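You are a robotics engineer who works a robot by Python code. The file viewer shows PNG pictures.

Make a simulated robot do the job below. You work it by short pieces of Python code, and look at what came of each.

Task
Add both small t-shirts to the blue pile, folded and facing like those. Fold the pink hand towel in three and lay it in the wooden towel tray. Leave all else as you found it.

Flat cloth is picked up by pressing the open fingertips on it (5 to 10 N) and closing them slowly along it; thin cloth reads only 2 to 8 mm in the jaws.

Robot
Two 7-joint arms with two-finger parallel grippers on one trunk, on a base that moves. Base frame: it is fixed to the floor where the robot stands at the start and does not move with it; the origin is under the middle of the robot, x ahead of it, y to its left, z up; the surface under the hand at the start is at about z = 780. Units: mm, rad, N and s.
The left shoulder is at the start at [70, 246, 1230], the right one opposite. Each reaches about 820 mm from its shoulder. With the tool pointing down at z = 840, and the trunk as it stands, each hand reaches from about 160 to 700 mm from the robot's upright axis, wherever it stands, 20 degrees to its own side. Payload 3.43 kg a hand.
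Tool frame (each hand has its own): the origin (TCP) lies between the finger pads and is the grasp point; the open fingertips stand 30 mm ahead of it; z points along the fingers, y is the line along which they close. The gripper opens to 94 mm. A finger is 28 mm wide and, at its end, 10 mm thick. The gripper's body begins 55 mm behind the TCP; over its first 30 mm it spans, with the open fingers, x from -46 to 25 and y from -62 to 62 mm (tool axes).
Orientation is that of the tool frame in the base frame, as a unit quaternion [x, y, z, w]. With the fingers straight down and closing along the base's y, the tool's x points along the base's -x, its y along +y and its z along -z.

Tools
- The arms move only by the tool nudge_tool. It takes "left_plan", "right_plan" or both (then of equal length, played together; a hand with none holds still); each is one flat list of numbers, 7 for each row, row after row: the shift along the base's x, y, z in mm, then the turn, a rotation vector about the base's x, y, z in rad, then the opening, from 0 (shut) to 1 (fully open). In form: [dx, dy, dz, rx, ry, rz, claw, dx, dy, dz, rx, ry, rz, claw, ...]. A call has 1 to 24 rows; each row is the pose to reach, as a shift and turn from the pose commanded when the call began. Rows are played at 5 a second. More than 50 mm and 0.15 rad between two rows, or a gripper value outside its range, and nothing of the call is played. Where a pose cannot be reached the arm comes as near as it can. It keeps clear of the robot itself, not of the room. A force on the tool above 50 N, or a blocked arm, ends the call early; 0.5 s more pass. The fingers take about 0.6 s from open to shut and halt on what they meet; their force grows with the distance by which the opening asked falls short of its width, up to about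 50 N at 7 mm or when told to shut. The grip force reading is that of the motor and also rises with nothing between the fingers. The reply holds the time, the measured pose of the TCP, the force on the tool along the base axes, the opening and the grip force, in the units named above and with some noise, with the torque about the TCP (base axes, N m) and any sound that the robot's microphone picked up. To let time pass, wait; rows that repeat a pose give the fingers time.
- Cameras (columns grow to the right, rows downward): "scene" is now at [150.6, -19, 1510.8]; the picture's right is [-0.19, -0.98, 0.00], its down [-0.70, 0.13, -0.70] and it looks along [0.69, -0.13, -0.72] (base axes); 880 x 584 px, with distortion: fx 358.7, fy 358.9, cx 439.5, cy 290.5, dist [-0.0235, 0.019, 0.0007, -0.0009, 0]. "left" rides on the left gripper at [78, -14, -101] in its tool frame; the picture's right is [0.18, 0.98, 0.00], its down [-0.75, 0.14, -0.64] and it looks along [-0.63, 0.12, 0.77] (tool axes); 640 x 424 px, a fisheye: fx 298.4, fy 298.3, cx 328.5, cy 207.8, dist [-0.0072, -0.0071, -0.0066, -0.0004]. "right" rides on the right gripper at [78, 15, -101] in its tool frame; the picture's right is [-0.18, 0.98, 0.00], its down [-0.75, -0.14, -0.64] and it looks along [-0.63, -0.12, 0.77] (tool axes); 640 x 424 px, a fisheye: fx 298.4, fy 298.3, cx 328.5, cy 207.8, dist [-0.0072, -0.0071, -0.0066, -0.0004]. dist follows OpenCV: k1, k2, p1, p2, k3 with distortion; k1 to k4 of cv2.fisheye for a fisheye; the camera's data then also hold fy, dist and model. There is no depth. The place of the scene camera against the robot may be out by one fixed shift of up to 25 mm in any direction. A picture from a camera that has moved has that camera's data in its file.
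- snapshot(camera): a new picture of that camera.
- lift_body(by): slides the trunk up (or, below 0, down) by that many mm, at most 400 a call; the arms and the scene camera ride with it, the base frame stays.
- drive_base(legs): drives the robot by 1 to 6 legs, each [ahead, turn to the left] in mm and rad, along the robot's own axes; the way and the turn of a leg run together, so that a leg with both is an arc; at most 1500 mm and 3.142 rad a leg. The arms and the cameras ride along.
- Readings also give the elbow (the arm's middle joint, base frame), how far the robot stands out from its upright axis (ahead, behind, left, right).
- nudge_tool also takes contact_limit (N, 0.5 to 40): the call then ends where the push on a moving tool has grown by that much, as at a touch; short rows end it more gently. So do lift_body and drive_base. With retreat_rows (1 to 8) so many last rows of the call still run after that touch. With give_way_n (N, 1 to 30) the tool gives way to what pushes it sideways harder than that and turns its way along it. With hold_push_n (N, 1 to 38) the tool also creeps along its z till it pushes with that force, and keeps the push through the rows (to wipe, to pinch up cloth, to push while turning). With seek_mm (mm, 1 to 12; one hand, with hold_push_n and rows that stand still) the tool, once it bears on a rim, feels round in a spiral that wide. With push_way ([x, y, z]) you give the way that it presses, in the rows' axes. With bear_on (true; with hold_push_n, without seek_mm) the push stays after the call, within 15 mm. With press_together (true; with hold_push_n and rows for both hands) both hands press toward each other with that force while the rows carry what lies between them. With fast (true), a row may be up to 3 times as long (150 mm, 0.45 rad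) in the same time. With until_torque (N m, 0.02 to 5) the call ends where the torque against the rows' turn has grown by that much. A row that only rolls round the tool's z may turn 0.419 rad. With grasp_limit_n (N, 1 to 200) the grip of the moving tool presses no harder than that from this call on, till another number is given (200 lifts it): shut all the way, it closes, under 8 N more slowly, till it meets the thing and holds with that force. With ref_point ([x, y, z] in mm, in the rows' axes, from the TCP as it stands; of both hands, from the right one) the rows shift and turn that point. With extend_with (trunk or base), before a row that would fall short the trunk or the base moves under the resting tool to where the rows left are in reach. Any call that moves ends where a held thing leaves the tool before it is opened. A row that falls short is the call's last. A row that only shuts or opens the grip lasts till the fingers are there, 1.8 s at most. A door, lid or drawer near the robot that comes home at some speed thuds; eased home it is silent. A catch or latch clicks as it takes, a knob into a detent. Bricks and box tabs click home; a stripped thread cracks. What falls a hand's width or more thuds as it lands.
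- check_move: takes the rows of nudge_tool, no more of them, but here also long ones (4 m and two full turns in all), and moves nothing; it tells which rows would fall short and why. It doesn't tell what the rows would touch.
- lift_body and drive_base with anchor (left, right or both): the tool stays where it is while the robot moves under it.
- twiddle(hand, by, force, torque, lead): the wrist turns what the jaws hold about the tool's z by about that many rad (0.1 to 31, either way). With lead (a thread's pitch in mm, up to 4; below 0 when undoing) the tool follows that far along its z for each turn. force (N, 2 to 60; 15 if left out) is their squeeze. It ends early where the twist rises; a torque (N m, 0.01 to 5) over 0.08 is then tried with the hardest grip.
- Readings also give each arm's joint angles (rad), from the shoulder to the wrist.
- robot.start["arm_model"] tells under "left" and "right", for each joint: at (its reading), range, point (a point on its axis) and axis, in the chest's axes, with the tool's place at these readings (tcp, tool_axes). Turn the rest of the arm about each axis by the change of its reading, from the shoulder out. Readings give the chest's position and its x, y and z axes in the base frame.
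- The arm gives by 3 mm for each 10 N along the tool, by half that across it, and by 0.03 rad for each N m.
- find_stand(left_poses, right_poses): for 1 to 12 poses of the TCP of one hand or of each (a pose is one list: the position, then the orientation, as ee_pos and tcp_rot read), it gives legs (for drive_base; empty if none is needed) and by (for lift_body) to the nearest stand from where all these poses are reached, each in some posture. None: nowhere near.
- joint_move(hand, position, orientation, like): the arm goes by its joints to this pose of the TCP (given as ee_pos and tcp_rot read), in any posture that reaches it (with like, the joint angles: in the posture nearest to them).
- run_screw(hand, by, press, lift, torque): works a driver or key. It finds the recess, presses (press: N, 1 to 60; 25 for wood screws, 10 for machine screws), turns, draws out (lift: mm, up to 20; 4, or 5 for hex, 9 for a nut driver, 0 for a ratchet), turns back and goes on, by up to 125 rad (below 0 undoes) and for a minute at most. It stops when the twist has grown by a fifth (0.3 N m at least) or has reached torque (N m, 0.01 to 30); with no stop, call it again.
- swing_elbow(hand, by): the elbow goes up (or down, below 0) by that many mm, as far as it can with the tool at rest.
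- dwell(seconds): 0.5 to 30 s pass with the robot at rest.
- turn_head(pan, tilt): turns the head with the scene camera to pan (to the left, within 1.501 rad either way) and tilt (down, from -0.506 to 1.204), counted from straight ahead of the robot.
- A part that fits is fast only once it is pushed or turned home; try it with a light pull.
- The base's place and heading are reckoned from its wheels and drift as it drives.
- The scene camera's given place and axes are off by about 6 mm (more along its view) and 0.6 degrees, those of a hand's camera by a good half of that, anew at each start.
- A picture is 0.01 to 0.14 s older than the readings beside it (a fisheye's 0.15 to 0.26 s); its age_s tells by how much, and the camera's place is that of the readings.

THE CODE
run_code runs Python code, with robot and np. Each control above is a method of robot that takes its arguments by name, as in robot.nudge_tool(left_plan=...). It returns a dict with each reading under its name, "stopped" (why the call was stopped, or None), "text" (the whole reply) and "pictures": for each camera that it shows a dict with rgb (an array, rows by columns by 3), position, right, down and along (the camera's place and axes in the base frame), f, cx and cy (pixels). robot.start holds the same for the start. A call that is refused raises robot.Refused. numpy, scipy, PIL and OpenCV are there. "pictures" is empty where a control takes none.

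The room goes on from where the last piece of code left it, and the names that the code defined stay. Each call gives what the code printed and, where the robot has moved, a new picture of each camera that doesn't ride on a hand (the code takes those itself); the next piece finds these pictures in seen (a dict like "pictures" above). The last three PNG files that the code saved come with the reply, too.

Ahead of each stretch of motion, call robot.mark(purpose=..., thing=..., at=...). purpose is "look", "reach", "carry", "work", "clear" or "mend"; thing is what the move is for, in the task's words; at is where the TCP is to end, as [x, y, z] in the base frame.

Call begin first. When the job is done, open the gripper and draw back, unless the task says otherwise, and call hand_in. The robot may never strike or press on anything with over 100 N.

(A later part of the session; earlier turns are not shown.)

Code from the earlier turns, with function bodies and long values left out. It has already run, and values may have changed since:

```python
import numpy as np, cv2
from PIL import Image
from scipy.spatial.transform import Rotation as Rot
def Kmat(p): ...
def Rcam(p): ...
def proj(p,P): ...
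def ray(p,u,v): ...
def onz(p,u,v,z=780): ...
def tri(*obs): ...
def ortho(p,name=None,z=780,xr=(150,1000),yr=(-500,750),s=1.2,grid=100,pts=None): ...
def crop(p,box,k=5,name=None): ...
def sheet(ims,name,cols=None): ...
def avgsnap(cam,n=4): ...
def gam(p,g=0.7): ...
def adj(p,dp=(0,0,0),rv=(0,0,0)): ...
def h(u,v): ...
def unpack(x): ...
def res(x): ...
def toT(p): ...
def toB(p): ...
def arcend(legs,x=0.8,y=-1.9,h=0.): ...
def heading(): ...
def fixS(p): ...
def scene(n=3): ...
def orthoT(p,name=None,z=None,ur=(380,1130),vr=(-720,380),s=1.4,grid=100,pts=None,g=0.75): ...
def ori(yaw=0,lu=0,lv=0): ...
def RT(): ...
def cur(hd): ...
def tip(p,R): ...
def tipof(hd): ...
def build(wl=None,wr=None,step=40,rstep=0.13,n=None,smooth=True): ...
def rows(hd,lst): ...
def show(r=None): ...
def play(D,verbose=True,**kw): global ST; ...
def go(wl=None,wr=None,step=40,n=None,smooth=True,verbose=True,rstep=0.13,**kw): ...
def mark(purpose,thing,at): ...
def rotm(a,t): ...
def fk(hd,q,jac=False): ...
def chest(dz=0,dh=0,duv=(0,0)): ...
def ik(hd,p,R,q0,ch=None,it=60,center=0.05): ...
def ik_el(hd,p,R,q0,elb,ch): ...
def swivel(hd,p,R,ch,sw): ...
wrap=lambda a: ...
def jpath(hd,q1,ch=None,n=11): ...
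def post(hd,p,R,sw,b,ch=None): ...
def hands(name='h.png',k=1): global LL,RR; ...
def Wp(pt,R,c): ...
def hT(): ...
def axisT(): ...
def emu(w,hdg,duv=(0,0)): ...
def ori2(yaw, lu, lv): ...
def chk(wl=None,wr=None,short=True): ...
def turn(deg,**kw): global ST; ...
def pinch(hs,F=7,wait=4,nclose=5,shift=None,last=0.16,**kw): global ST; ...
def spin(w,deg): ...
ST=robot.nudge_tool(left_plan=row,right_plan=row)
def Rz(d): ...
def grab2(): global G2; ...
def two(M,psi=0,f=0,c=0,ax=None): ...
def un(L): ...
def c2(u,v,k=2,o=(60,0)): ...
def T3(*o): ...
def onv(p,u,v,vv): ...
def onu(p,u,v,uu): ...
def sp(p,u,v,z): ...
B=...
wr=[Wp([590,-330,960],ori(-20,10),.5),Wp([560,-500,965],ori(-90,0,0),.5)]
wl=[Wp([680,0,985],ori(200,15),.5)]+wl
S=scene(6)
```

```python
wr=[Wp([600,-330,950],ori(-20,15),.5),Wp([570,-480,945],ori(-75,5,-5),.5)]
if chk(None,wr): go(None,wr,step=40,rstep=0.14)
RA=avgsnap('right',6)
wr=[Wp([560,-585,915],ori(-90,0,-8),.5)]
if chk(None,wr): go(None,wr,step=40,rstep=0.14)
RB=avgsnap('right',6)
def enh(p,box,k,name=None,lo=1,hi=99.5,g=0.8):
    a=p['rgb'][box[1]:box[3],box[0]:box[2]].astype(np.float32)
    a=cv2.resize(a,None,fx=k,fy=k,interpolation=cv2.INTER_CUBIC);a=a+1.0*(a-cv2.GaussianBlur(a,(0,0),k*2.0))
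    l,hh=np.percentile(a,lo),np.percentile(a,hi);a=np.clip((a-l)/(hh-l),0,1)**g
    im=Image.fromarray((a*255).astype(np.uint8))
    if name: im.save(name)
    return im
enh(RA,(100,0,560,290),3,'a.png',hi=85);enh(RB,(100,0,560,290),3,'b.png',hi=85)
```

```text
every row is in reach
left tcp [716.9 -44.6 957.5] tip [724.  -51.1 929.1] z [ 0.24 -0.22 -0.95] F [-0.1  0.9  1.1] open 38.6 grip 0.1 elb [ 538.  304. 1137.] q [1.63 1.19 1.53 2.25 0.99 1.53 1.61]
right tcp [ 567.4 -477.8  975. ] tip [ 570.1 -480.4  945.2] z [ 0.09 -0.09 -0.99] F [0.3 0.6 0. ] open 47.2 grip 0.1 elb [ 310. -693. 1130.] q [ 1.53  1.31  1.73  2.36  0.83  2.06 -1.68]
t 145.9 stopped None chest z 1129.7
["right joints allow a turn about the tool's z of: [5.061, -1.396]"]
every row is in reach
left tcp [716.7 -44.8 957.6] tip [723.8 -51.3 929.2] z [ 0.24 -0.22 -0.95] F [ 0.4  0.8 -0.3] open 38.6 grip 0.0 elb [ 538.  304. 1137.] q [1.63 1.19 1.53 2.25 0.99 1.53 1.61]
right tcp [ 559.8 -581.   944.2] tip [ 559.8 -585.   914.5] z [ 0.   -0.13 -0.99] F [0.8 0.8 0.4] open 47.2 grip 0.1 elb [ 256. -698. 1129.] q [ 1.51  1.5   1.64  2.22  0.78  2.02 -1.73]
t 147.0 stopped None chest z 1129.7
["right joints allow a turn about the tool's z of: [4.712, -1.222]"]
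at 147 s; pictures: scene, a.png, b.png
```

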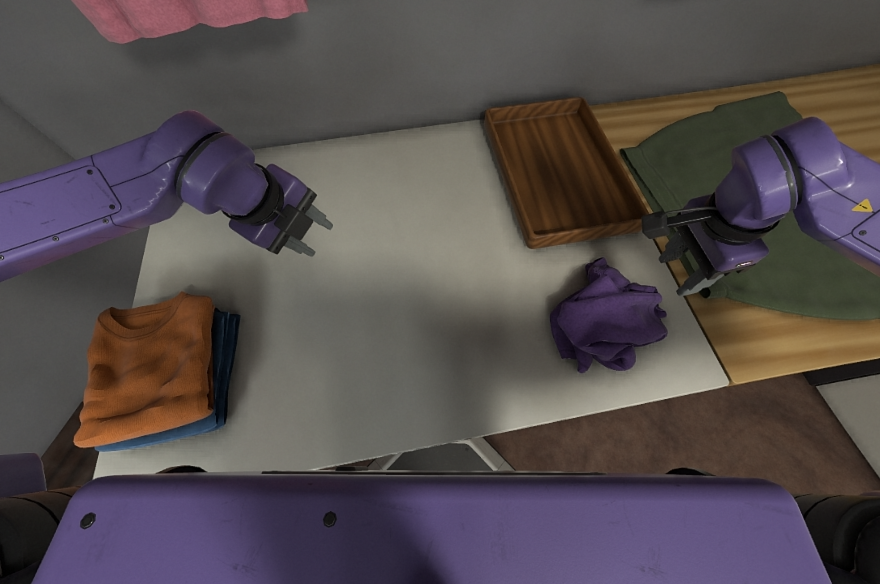

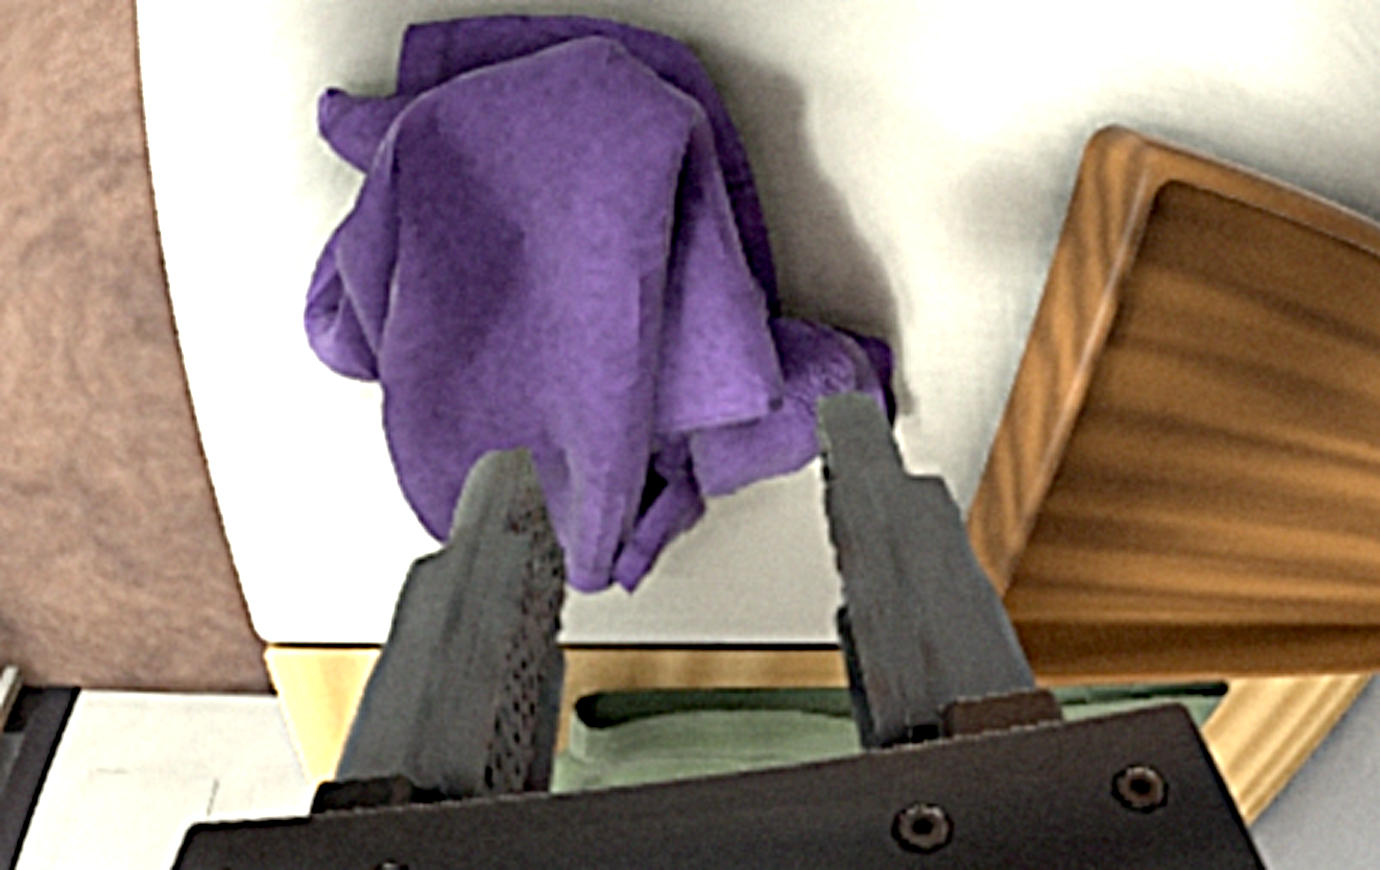

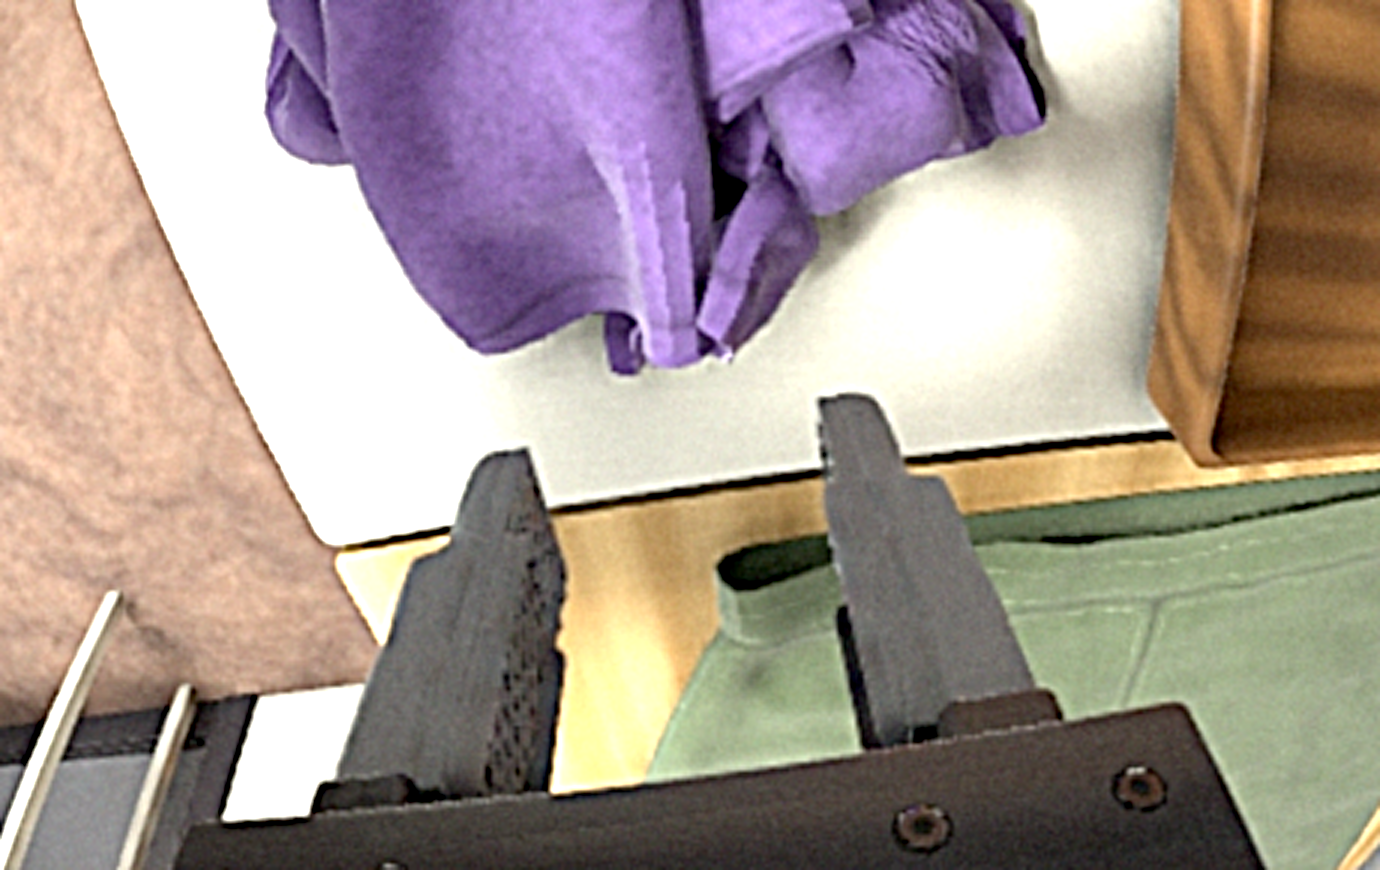

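```python
def loc(p,box,k,name=None,gain=3.0,sig=7):
    a=p['rgb'][box[1]:box[3],box[0]:box[2]].astype(np.float32)
    m=((a[...,2]>a[...,1]*1.25)&(a[...,0]>a[...,1]*1.05)).astype(np.float32)
    y=np.log(a.sum(2)+10);y=cv2.resize(y,None,fx=k,fy=k,interpolation=cv2.INTER_CUBIC);m=cv2.resize(cv2.erode(m,np.ones((2,2))),None,fx=k,fy=k)
    b=cv2.GaussianBlur(y*m,(0,0),k*sig)/(cv2.GaussianBlur(m,(0,0),k*sig)+1e-4);mu=(y*m).sum()/m.sum()
    o=np.clip(0.55+gain*0.6*(y-b)+0.5*(b-mu),0,1)
    im=Image.fromarray((np.stack([o*m+(1-m)*.85,o*m+(1-m)*.8,o*m+(1-m)*.6],-1)*255).astype(np.uint8))
    if name: im.save(name)
    return im
RB=avgsnap('right',16);S=scene(16)
loc(RA,(190,0,410,210),5,'a.png',gain=2.5);loc(RB,(180,0,460,135),5,'b.png',gain=2.5);loc(S,(540,250,675,380),8,'c.png',gain=2,sig=5)
```

```text
at 147 s; pictures: a.png, b.png, c.png
```

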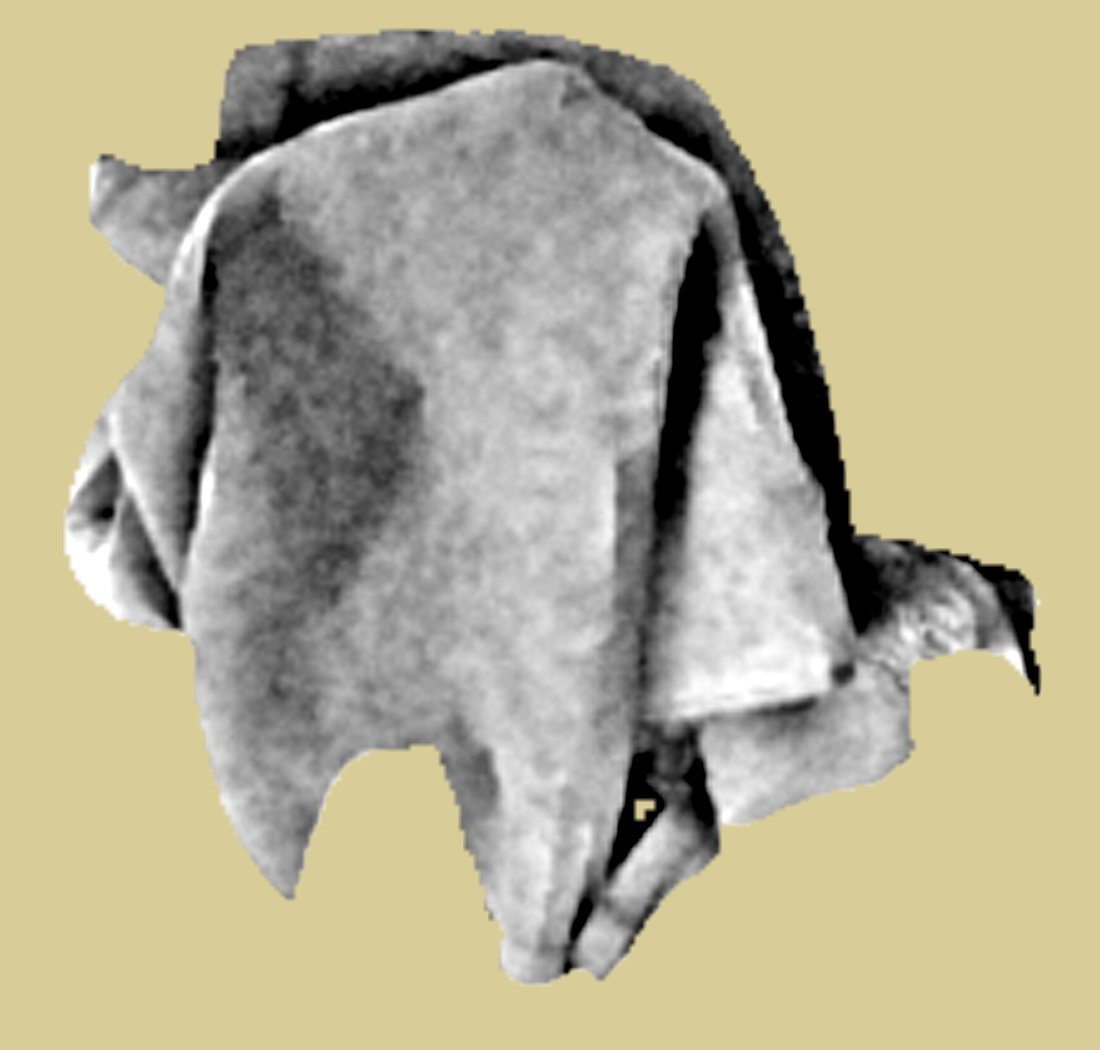

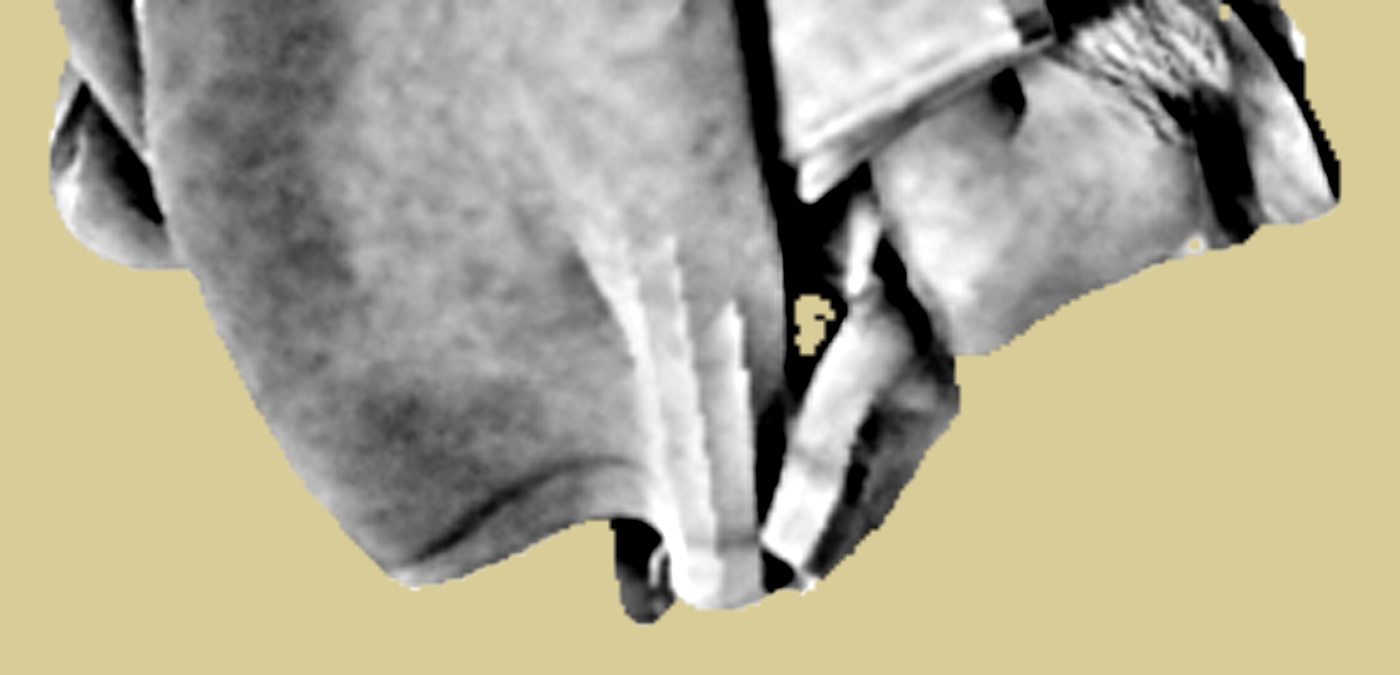

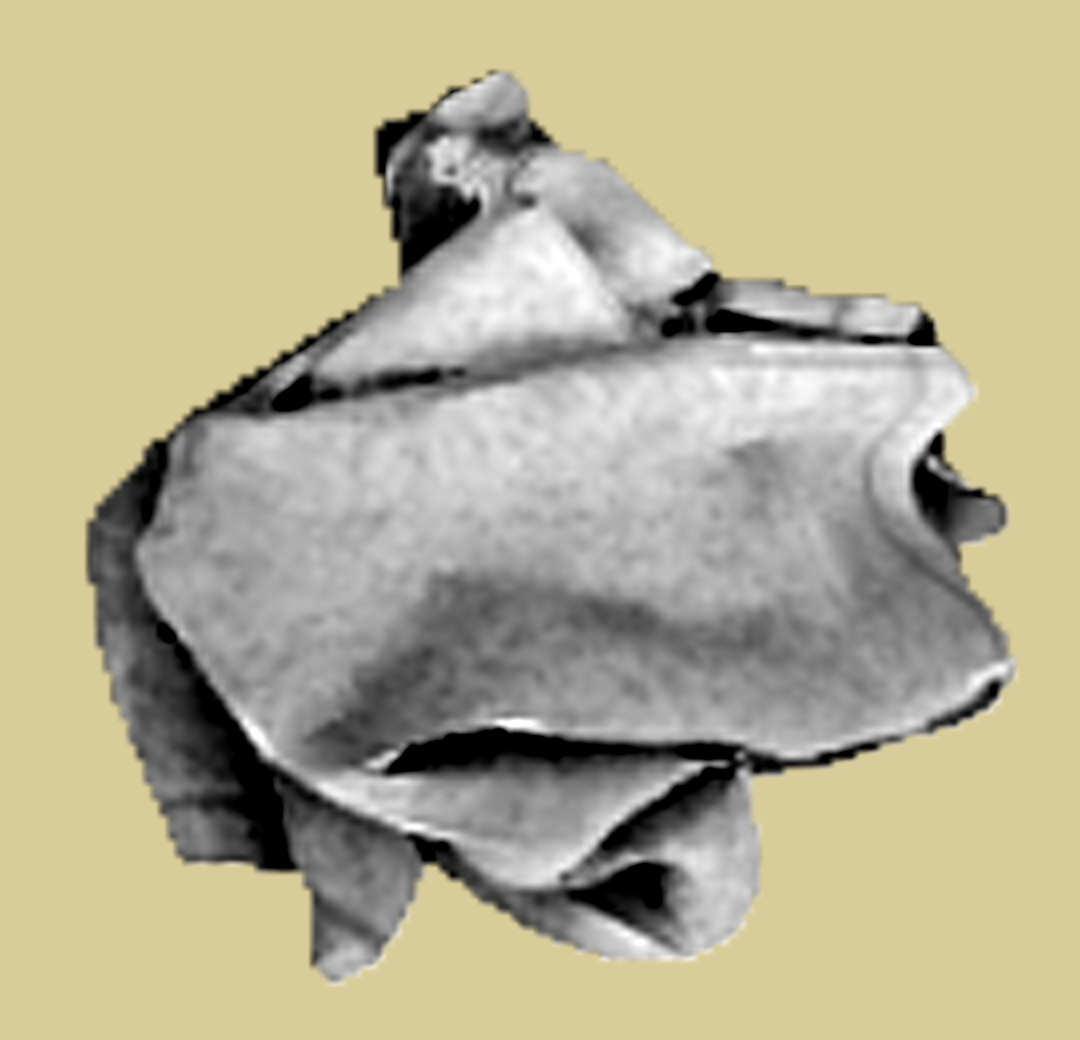

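```python
A=lambda u,v:(RA,*c2(u,v,5,(190,0)));Sx=lambda u,v:(S,*c2(u,v,8,(540,250)))
for nm,a,s in(('cuff corner',(235,50),(183,860)),('cuff seam at edge',(298,42),(165,800)),('panel apex',(545,62),(137,552)),('2nd tip',(97,160),(318,965)),('panel corner near',(215,205),(280,765)),('tri tip',(848,675),(535,205)),('hem ridge',(540,975),(965,385)),('far tip',(1030,585),(380,125))):
    print(nm,T3(A(*a),Sx(*s)))
sheet([orthoT(p,ur=(430,710),vr=(-680,-390),s=3,grid=20,z=795,g=0.55) for p in(S,RA)],'a.png')
```

```text
cuff corner (array([ 497., -422.,  780.]), [2.5, 1.5])
cuff seam at edge (array([ 509., -421.,  784.]), [2.4, 1.4])
panel apex (array([ 554., -421.,  816.]), [3.6, 1.8])
2nd tip (array([ 469., -442.,  782.]), [2.1, 1.3])
panel corner near (array([ 502., -440.,  817.]), [9.5, 5.2])
tri tip (array([ 612., -528.,  833.]), [2.1, 1.2])
hem ridge (array([ 556., -606.,  830.]), [2.6, 1.7])
far tip (array([ 674., -546.,  757.]), [1.5, 1.0])
at 147 s; pictures: a.png
```

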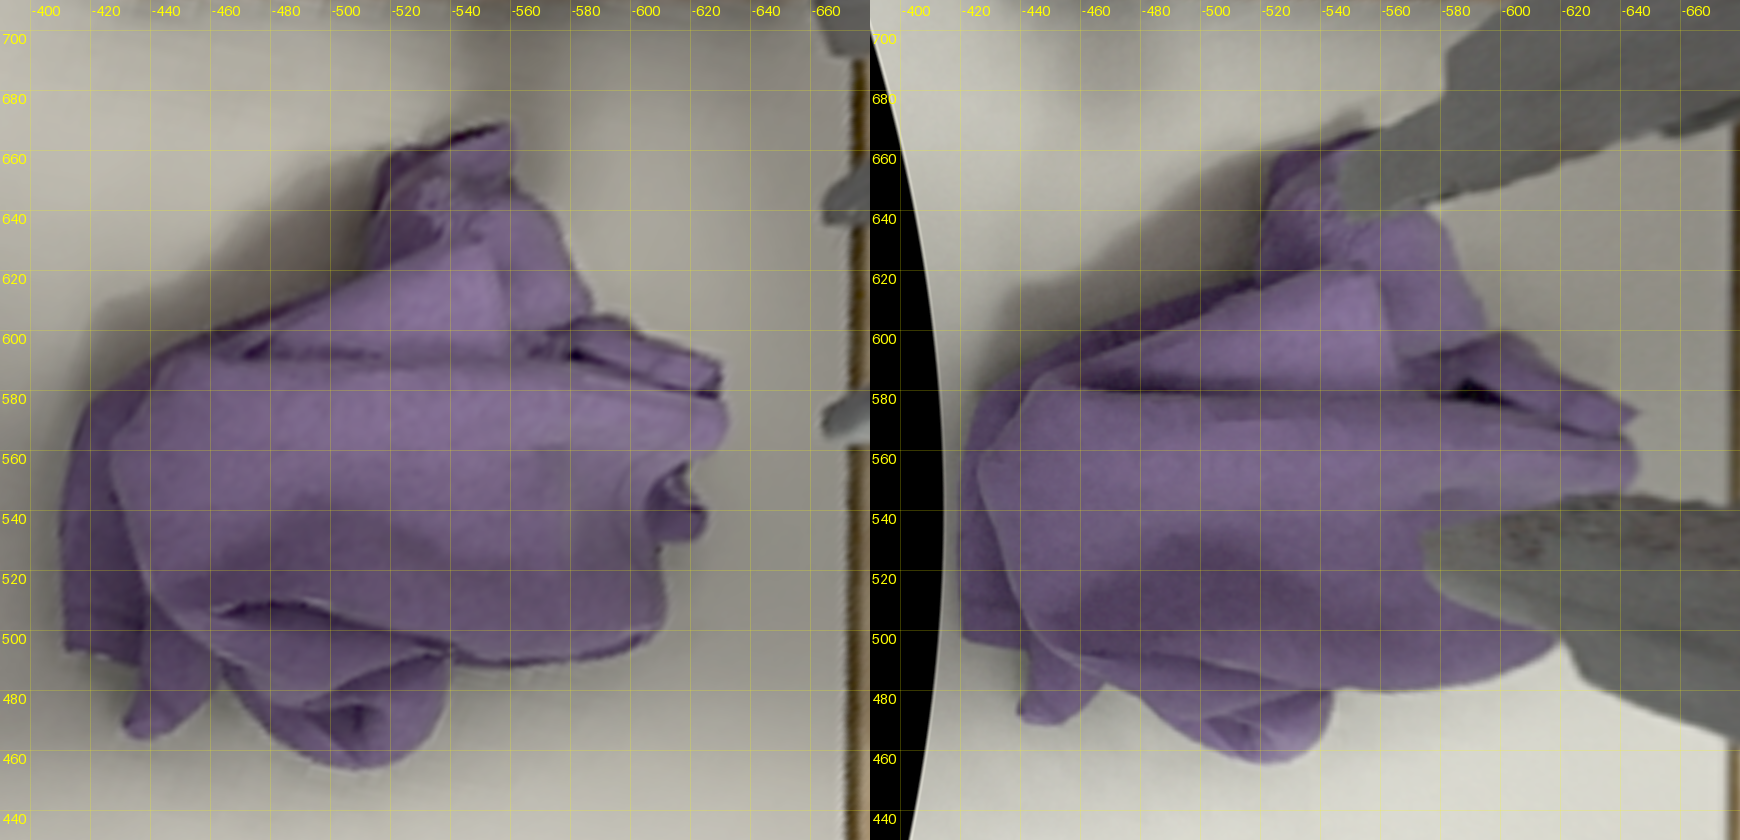

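```python
mark('reach','purple t-shirt',[560,-592,838])
wr=[Wp([560,-592,850],ori(-90,0,-3),.42),Wp([560,-592,806],ori(-90,0,0),.42)]
go(None,wr,step=[25,12],verbose=False)
go(None,[Wp([560,-592,806],ori(-90,0,0),.2),Wp([560,-592,806],ori(-90,0,0),0)],n=[1,2])
hands()
```

```text
left tcp [716.7 -44.8 957.6] tip [723.8 -51.3 929.2] z [ 0.24 -0.22 -0.95] F [ 0.1  0.8 -0.2] open 38.6 grip 0.1 elb [ 538.  304. 1137.] q [1.63 1.19 1.53 2.25 0.99 1.53 1.61]
right tcp [ 559.4 -592.1  836.2] tip [ 559.4 -592.   806.2] z [ 0.  0. -1.] F [ 0.5 -0.   0.3] open 5.4 grip 32.7 elb [ 254. -697. 1117.] q [ 1.36  1.5   1.47  2.09  0.94  1.56 -1.62]
t 150.3 stopped None chest z 1129.7
["right joints allow a turn about the tool's z of: [4.538, -1.396]"]
at 150 s; pictures: scene, h.png
```

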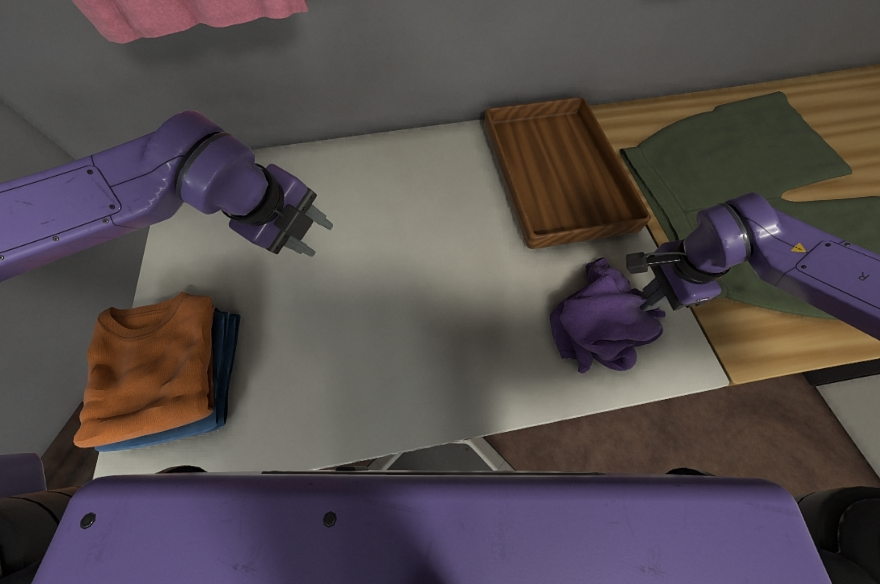

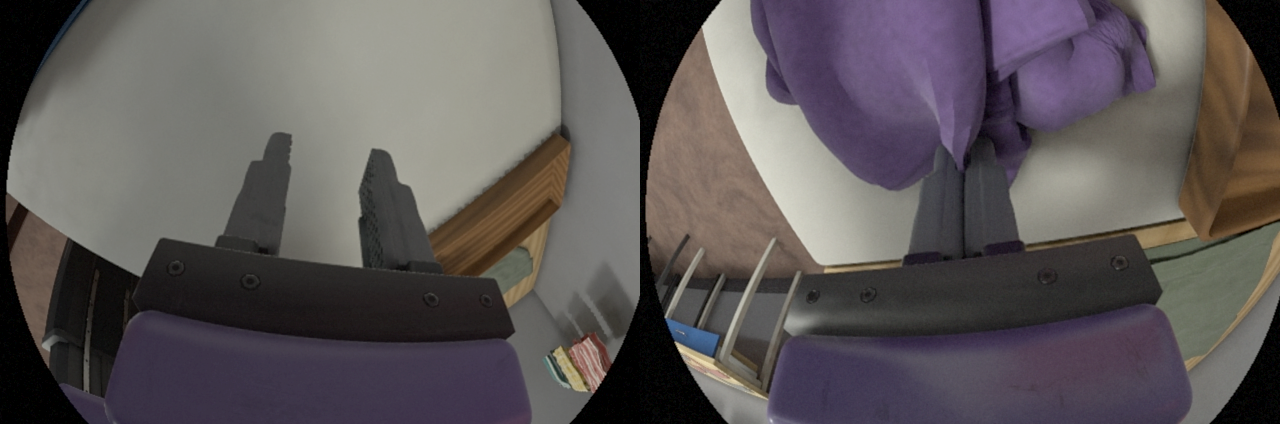

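```python
def aim(z,x):
    z=np.asarray(z,float);z/=np.linalg.norm(z);x=np.asarray(x,float);x=x-z*(x@z);x/=np.linalg.norm(x)
    return Rot.from_matrix(np.stack([x,np.cross(z,x),z],1))
mark('work','purple t-shirt',[700,-280,1300])
wr=[Wp([565,-560,940],ori(-70,10,5),0),Wp([620,-440,1120],ori(-35,35,12),0),Wp([720,-270,1300],aim([.75,.45,-.45],[0,0,-1]),0)]
Rl=aim([.45,-.8,-.35],[0,0,1])
wl=[Wp([700,10,955],ori(230,15,-20),.6),Wp([660,50,990],ori(245,18,-42),.7),Wp([610,60,1020],ori(250,20,-60),.8)]
print(ori(250,20,-60).as_matrix().round(2))
if chk(wl,wr): go(wl,wr,step=40,rstep=0.13)
hands();S=scene(6)
enh(S,(300,0,660,330),4,'a.png',hi=95);crop(gam(LL),(0,0,640,424),2,'b.png')
```

```text
[[ 0.48  0.83  0.28]
 [ 0.53 -0.02 -0.85]
 [-0.7   0.56 -0.45]]
every row is in reach
left tcp [ 601.9   85.9 1033.7] tip [ 610.3   60.5 1020.2] z [ 0.28 -0.85 -0.45] F [-0.7  0.8 -1.4] open 75.6 grip 0.2 elb [ 227.  332. 1076.] q [1.83 2.36 1.37 2.5  2.04 1.25 1.02]
right tcp [ 697.7 -284.  1314.3] tip [ 720.6 -270.3 1300.5] z [ 0.76  0.46 -0.46] F [ 1.  -0.1 -2. ] open 5.2 grip 32.1 elb [ 422. -628. 1229.] q [ 1.98  0.78  1.98  1.95  1.14  1.36 -2.9 ]
t 155.1 stopped None chest z 1129.6
["left joints allow a turn about the tool's z of: [4.014, -2.443]", "right joints allow a turn about the tool's z of: [6.109, -0.175]"]
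at 156 s; pictures: scene, h.png, a.png, b.png
```

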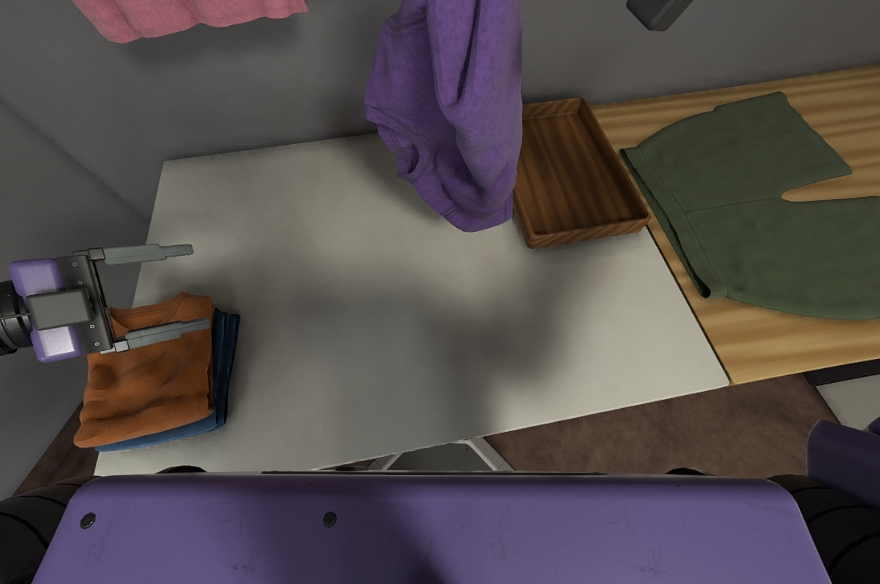

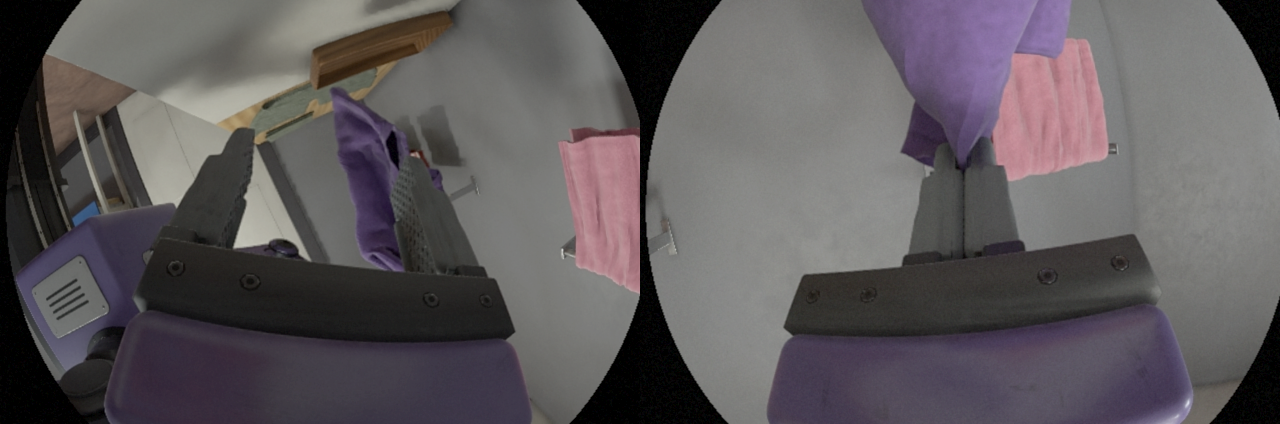

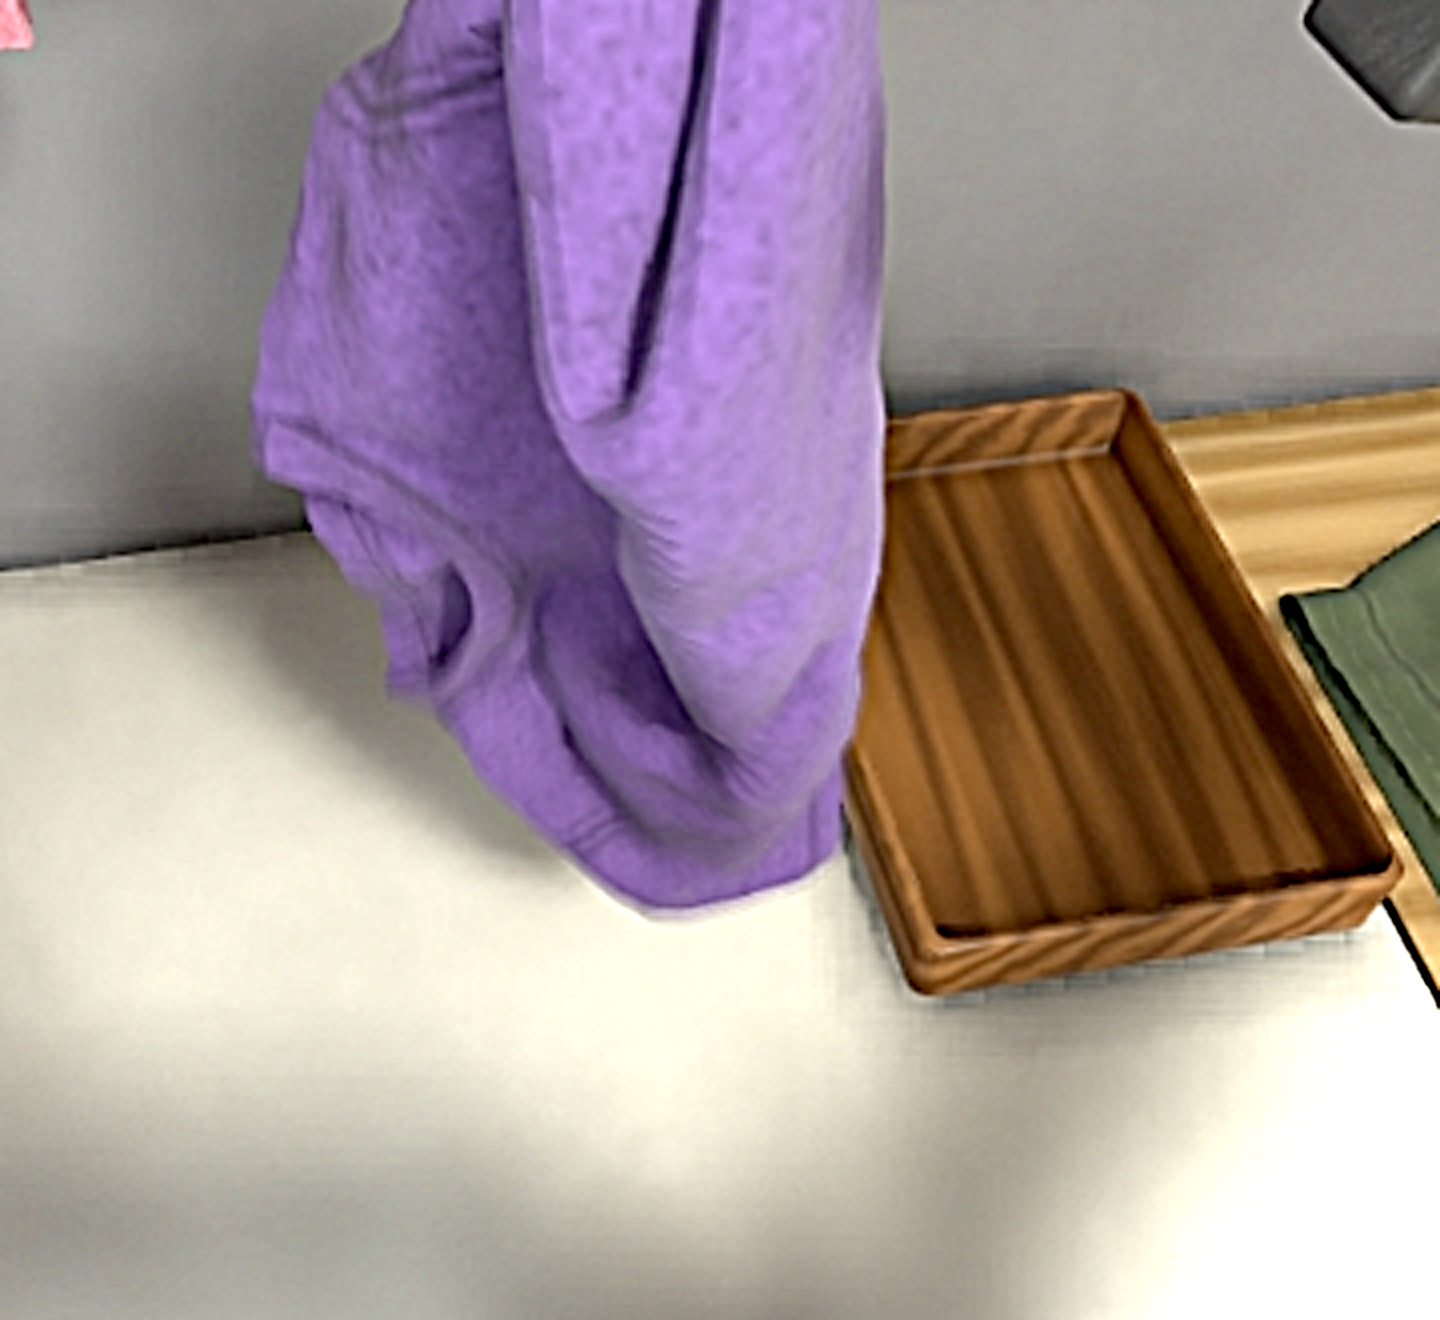

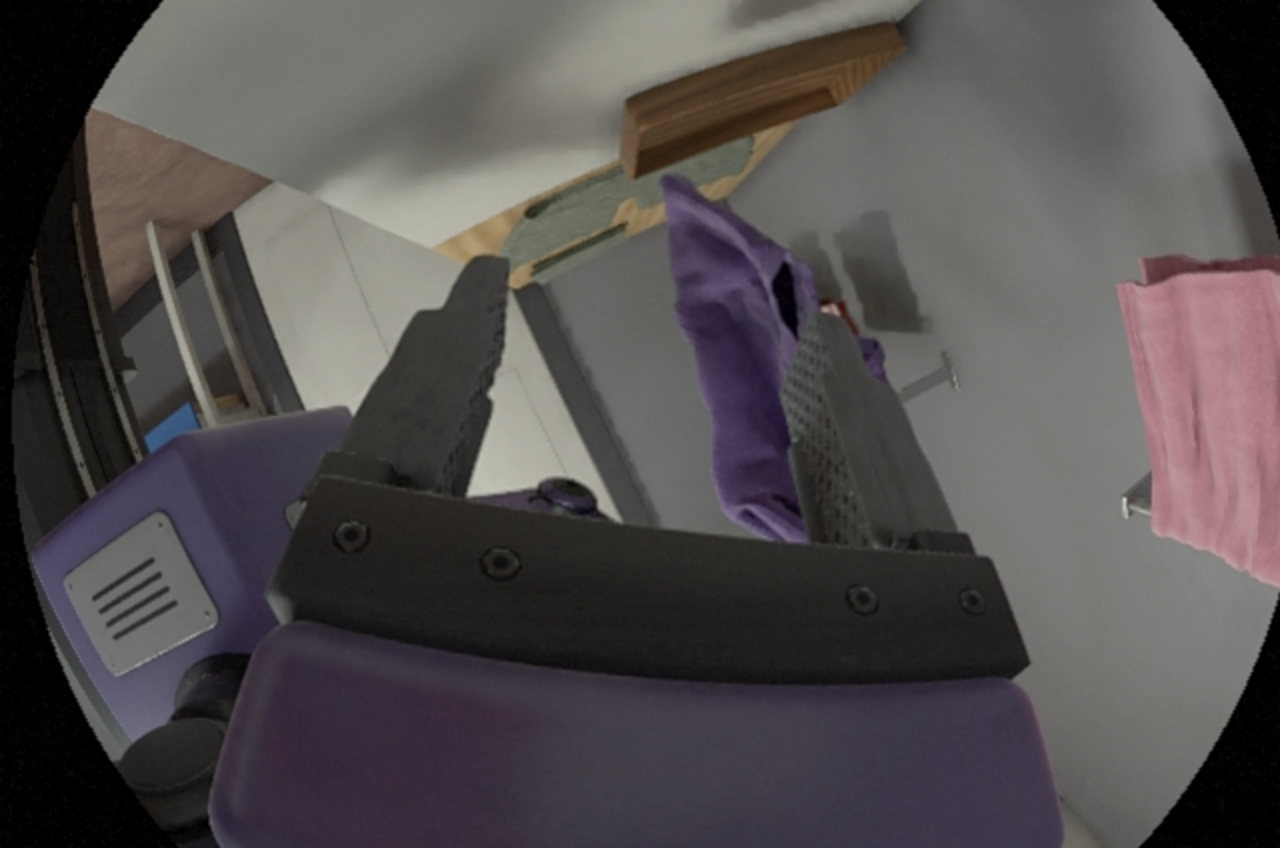

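```python
def head(pan,tilt):
    global ST
    ST=robot.turn_head(pan=pan,tilt=tilt)
mark('look','purple t-shirt',cur('right')[0])
head(0.0,0.72)
S=scene(8);LL=avgsnap('left',8)
enh(S,(290,0,690,400),3,'a.png',hi=97);loc(S,(340,20,600,390),3,'b.png',gain=2,sig=6);enh(LL,(300,60,470,290),5,'c.png',hi=70)
```

```text
at 157 s; pictures: scene, a.png, b.png, c.png
```

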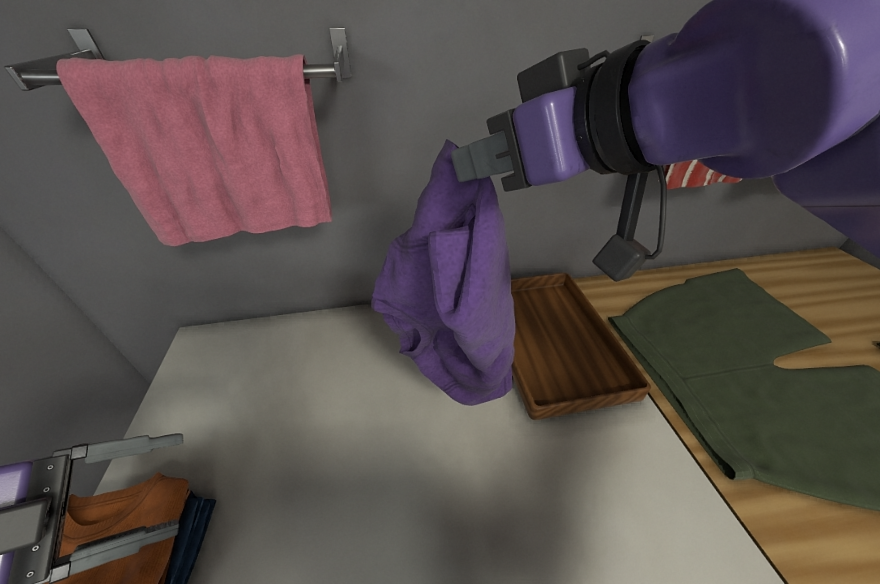

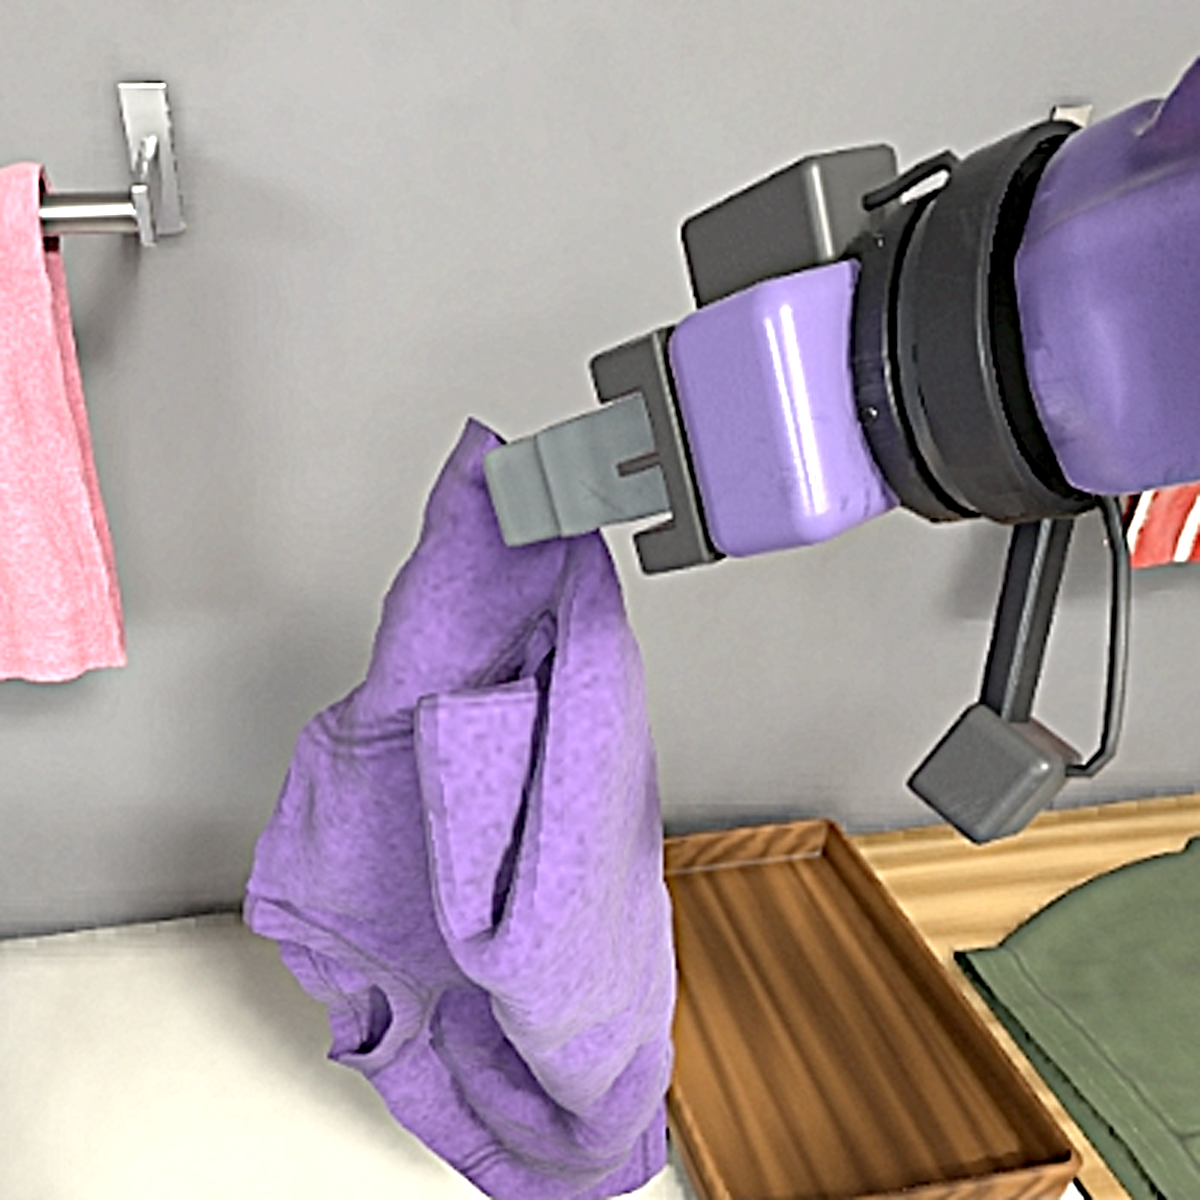

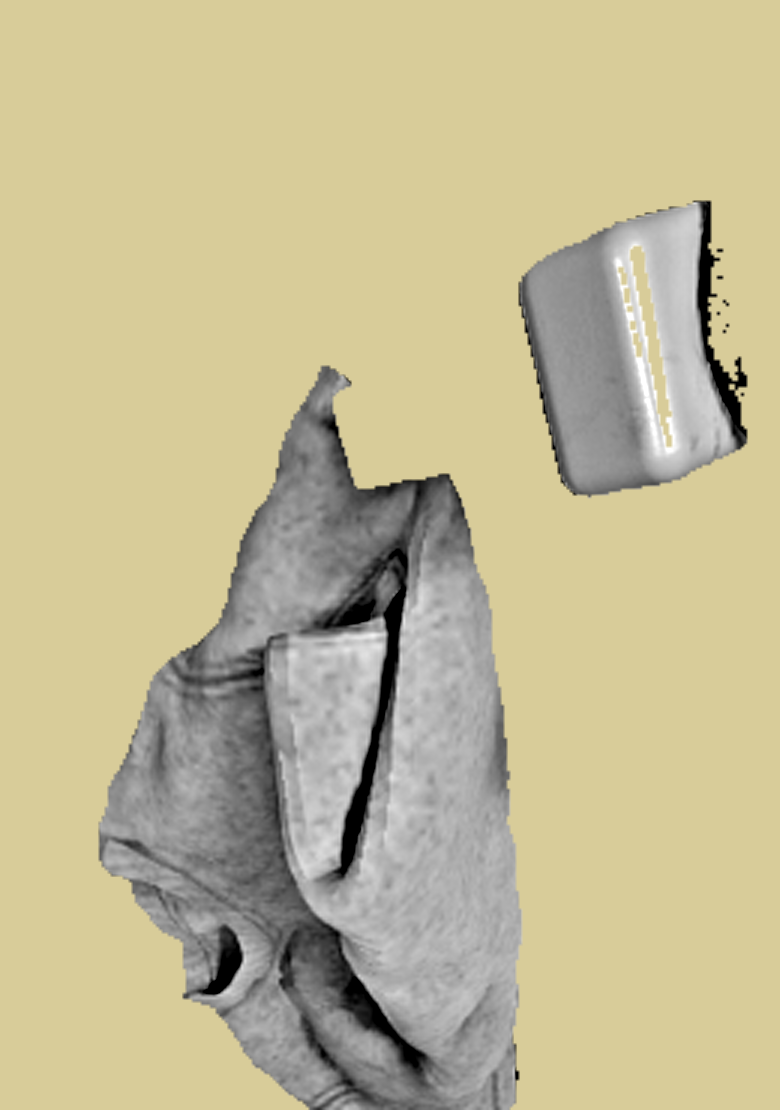

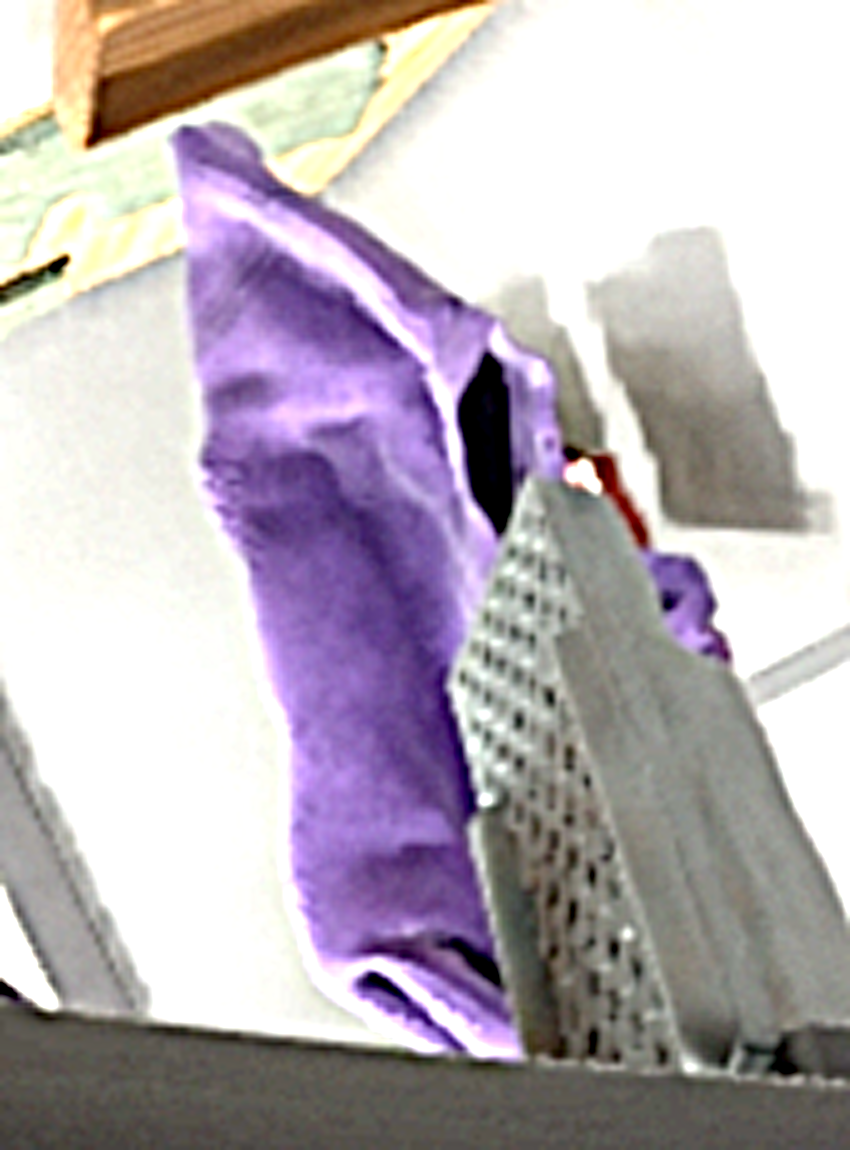

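```python
Sx=lambda u,v:(S,*c2(u,v,3,(290,0)));Lx=lambda u,v:(LL,*c2(u,v,5,(300,60)))
print('low collar pt',T3(Sx(333,1057),Lx(492,325)))
print('front neck',T3(Sx(395,1015),Lx(458,420)))
print('sleeve bottom',T3((S,470,405),Lx(180,132)))
print('sleeve cuff',T3((S,511,390),Lx(240,128)))
print('hem corner',T3(Sx(420,700),Lx(330,975)))
for uu in(720,760,800): print('up collar',onu(*Sx(250,925),uu).round(),proj(LL,toB(onu(*Sx(250,925),uu))).round())
for uu in(720,760,800): print('up shoulder',onu(*Sx(305,720),uu).round(),proj(LL,toB(onu(*Sx(305,720),uu))).round())
```

```text
low collar pt (array([ 740., -193., 1016.]), [0.1, 0.2])
front neck (array([ 733., -224., 1042.]), [3.2, 2.9])
sleeve bottom (array([ 701., -292.,  911.]), [1.1, 1.0])
sleeve cuff (array([ 732., -370.,  898.]), [6.3, 5.2])
hem corner (array([ 648., -240., 1222.]), [47.1, 24.9])
up collar [ 720. -165. 1128.] [[423. 204.]]
up collar [ 760. -163. 1091.] [[438. 167.]]
up collar [ 800. -161. 1054.] [[452. 132.]]
up shoulder [ 720. -195. 1220.] [[435. 255.]]
up shoulder [ 760. -196. 1195.] [[451. 229.]]
up shoulder [ 800. -198. 1169.] [[466. 203.]]
at 157 s; pictures: none, as the robot has not moved
```

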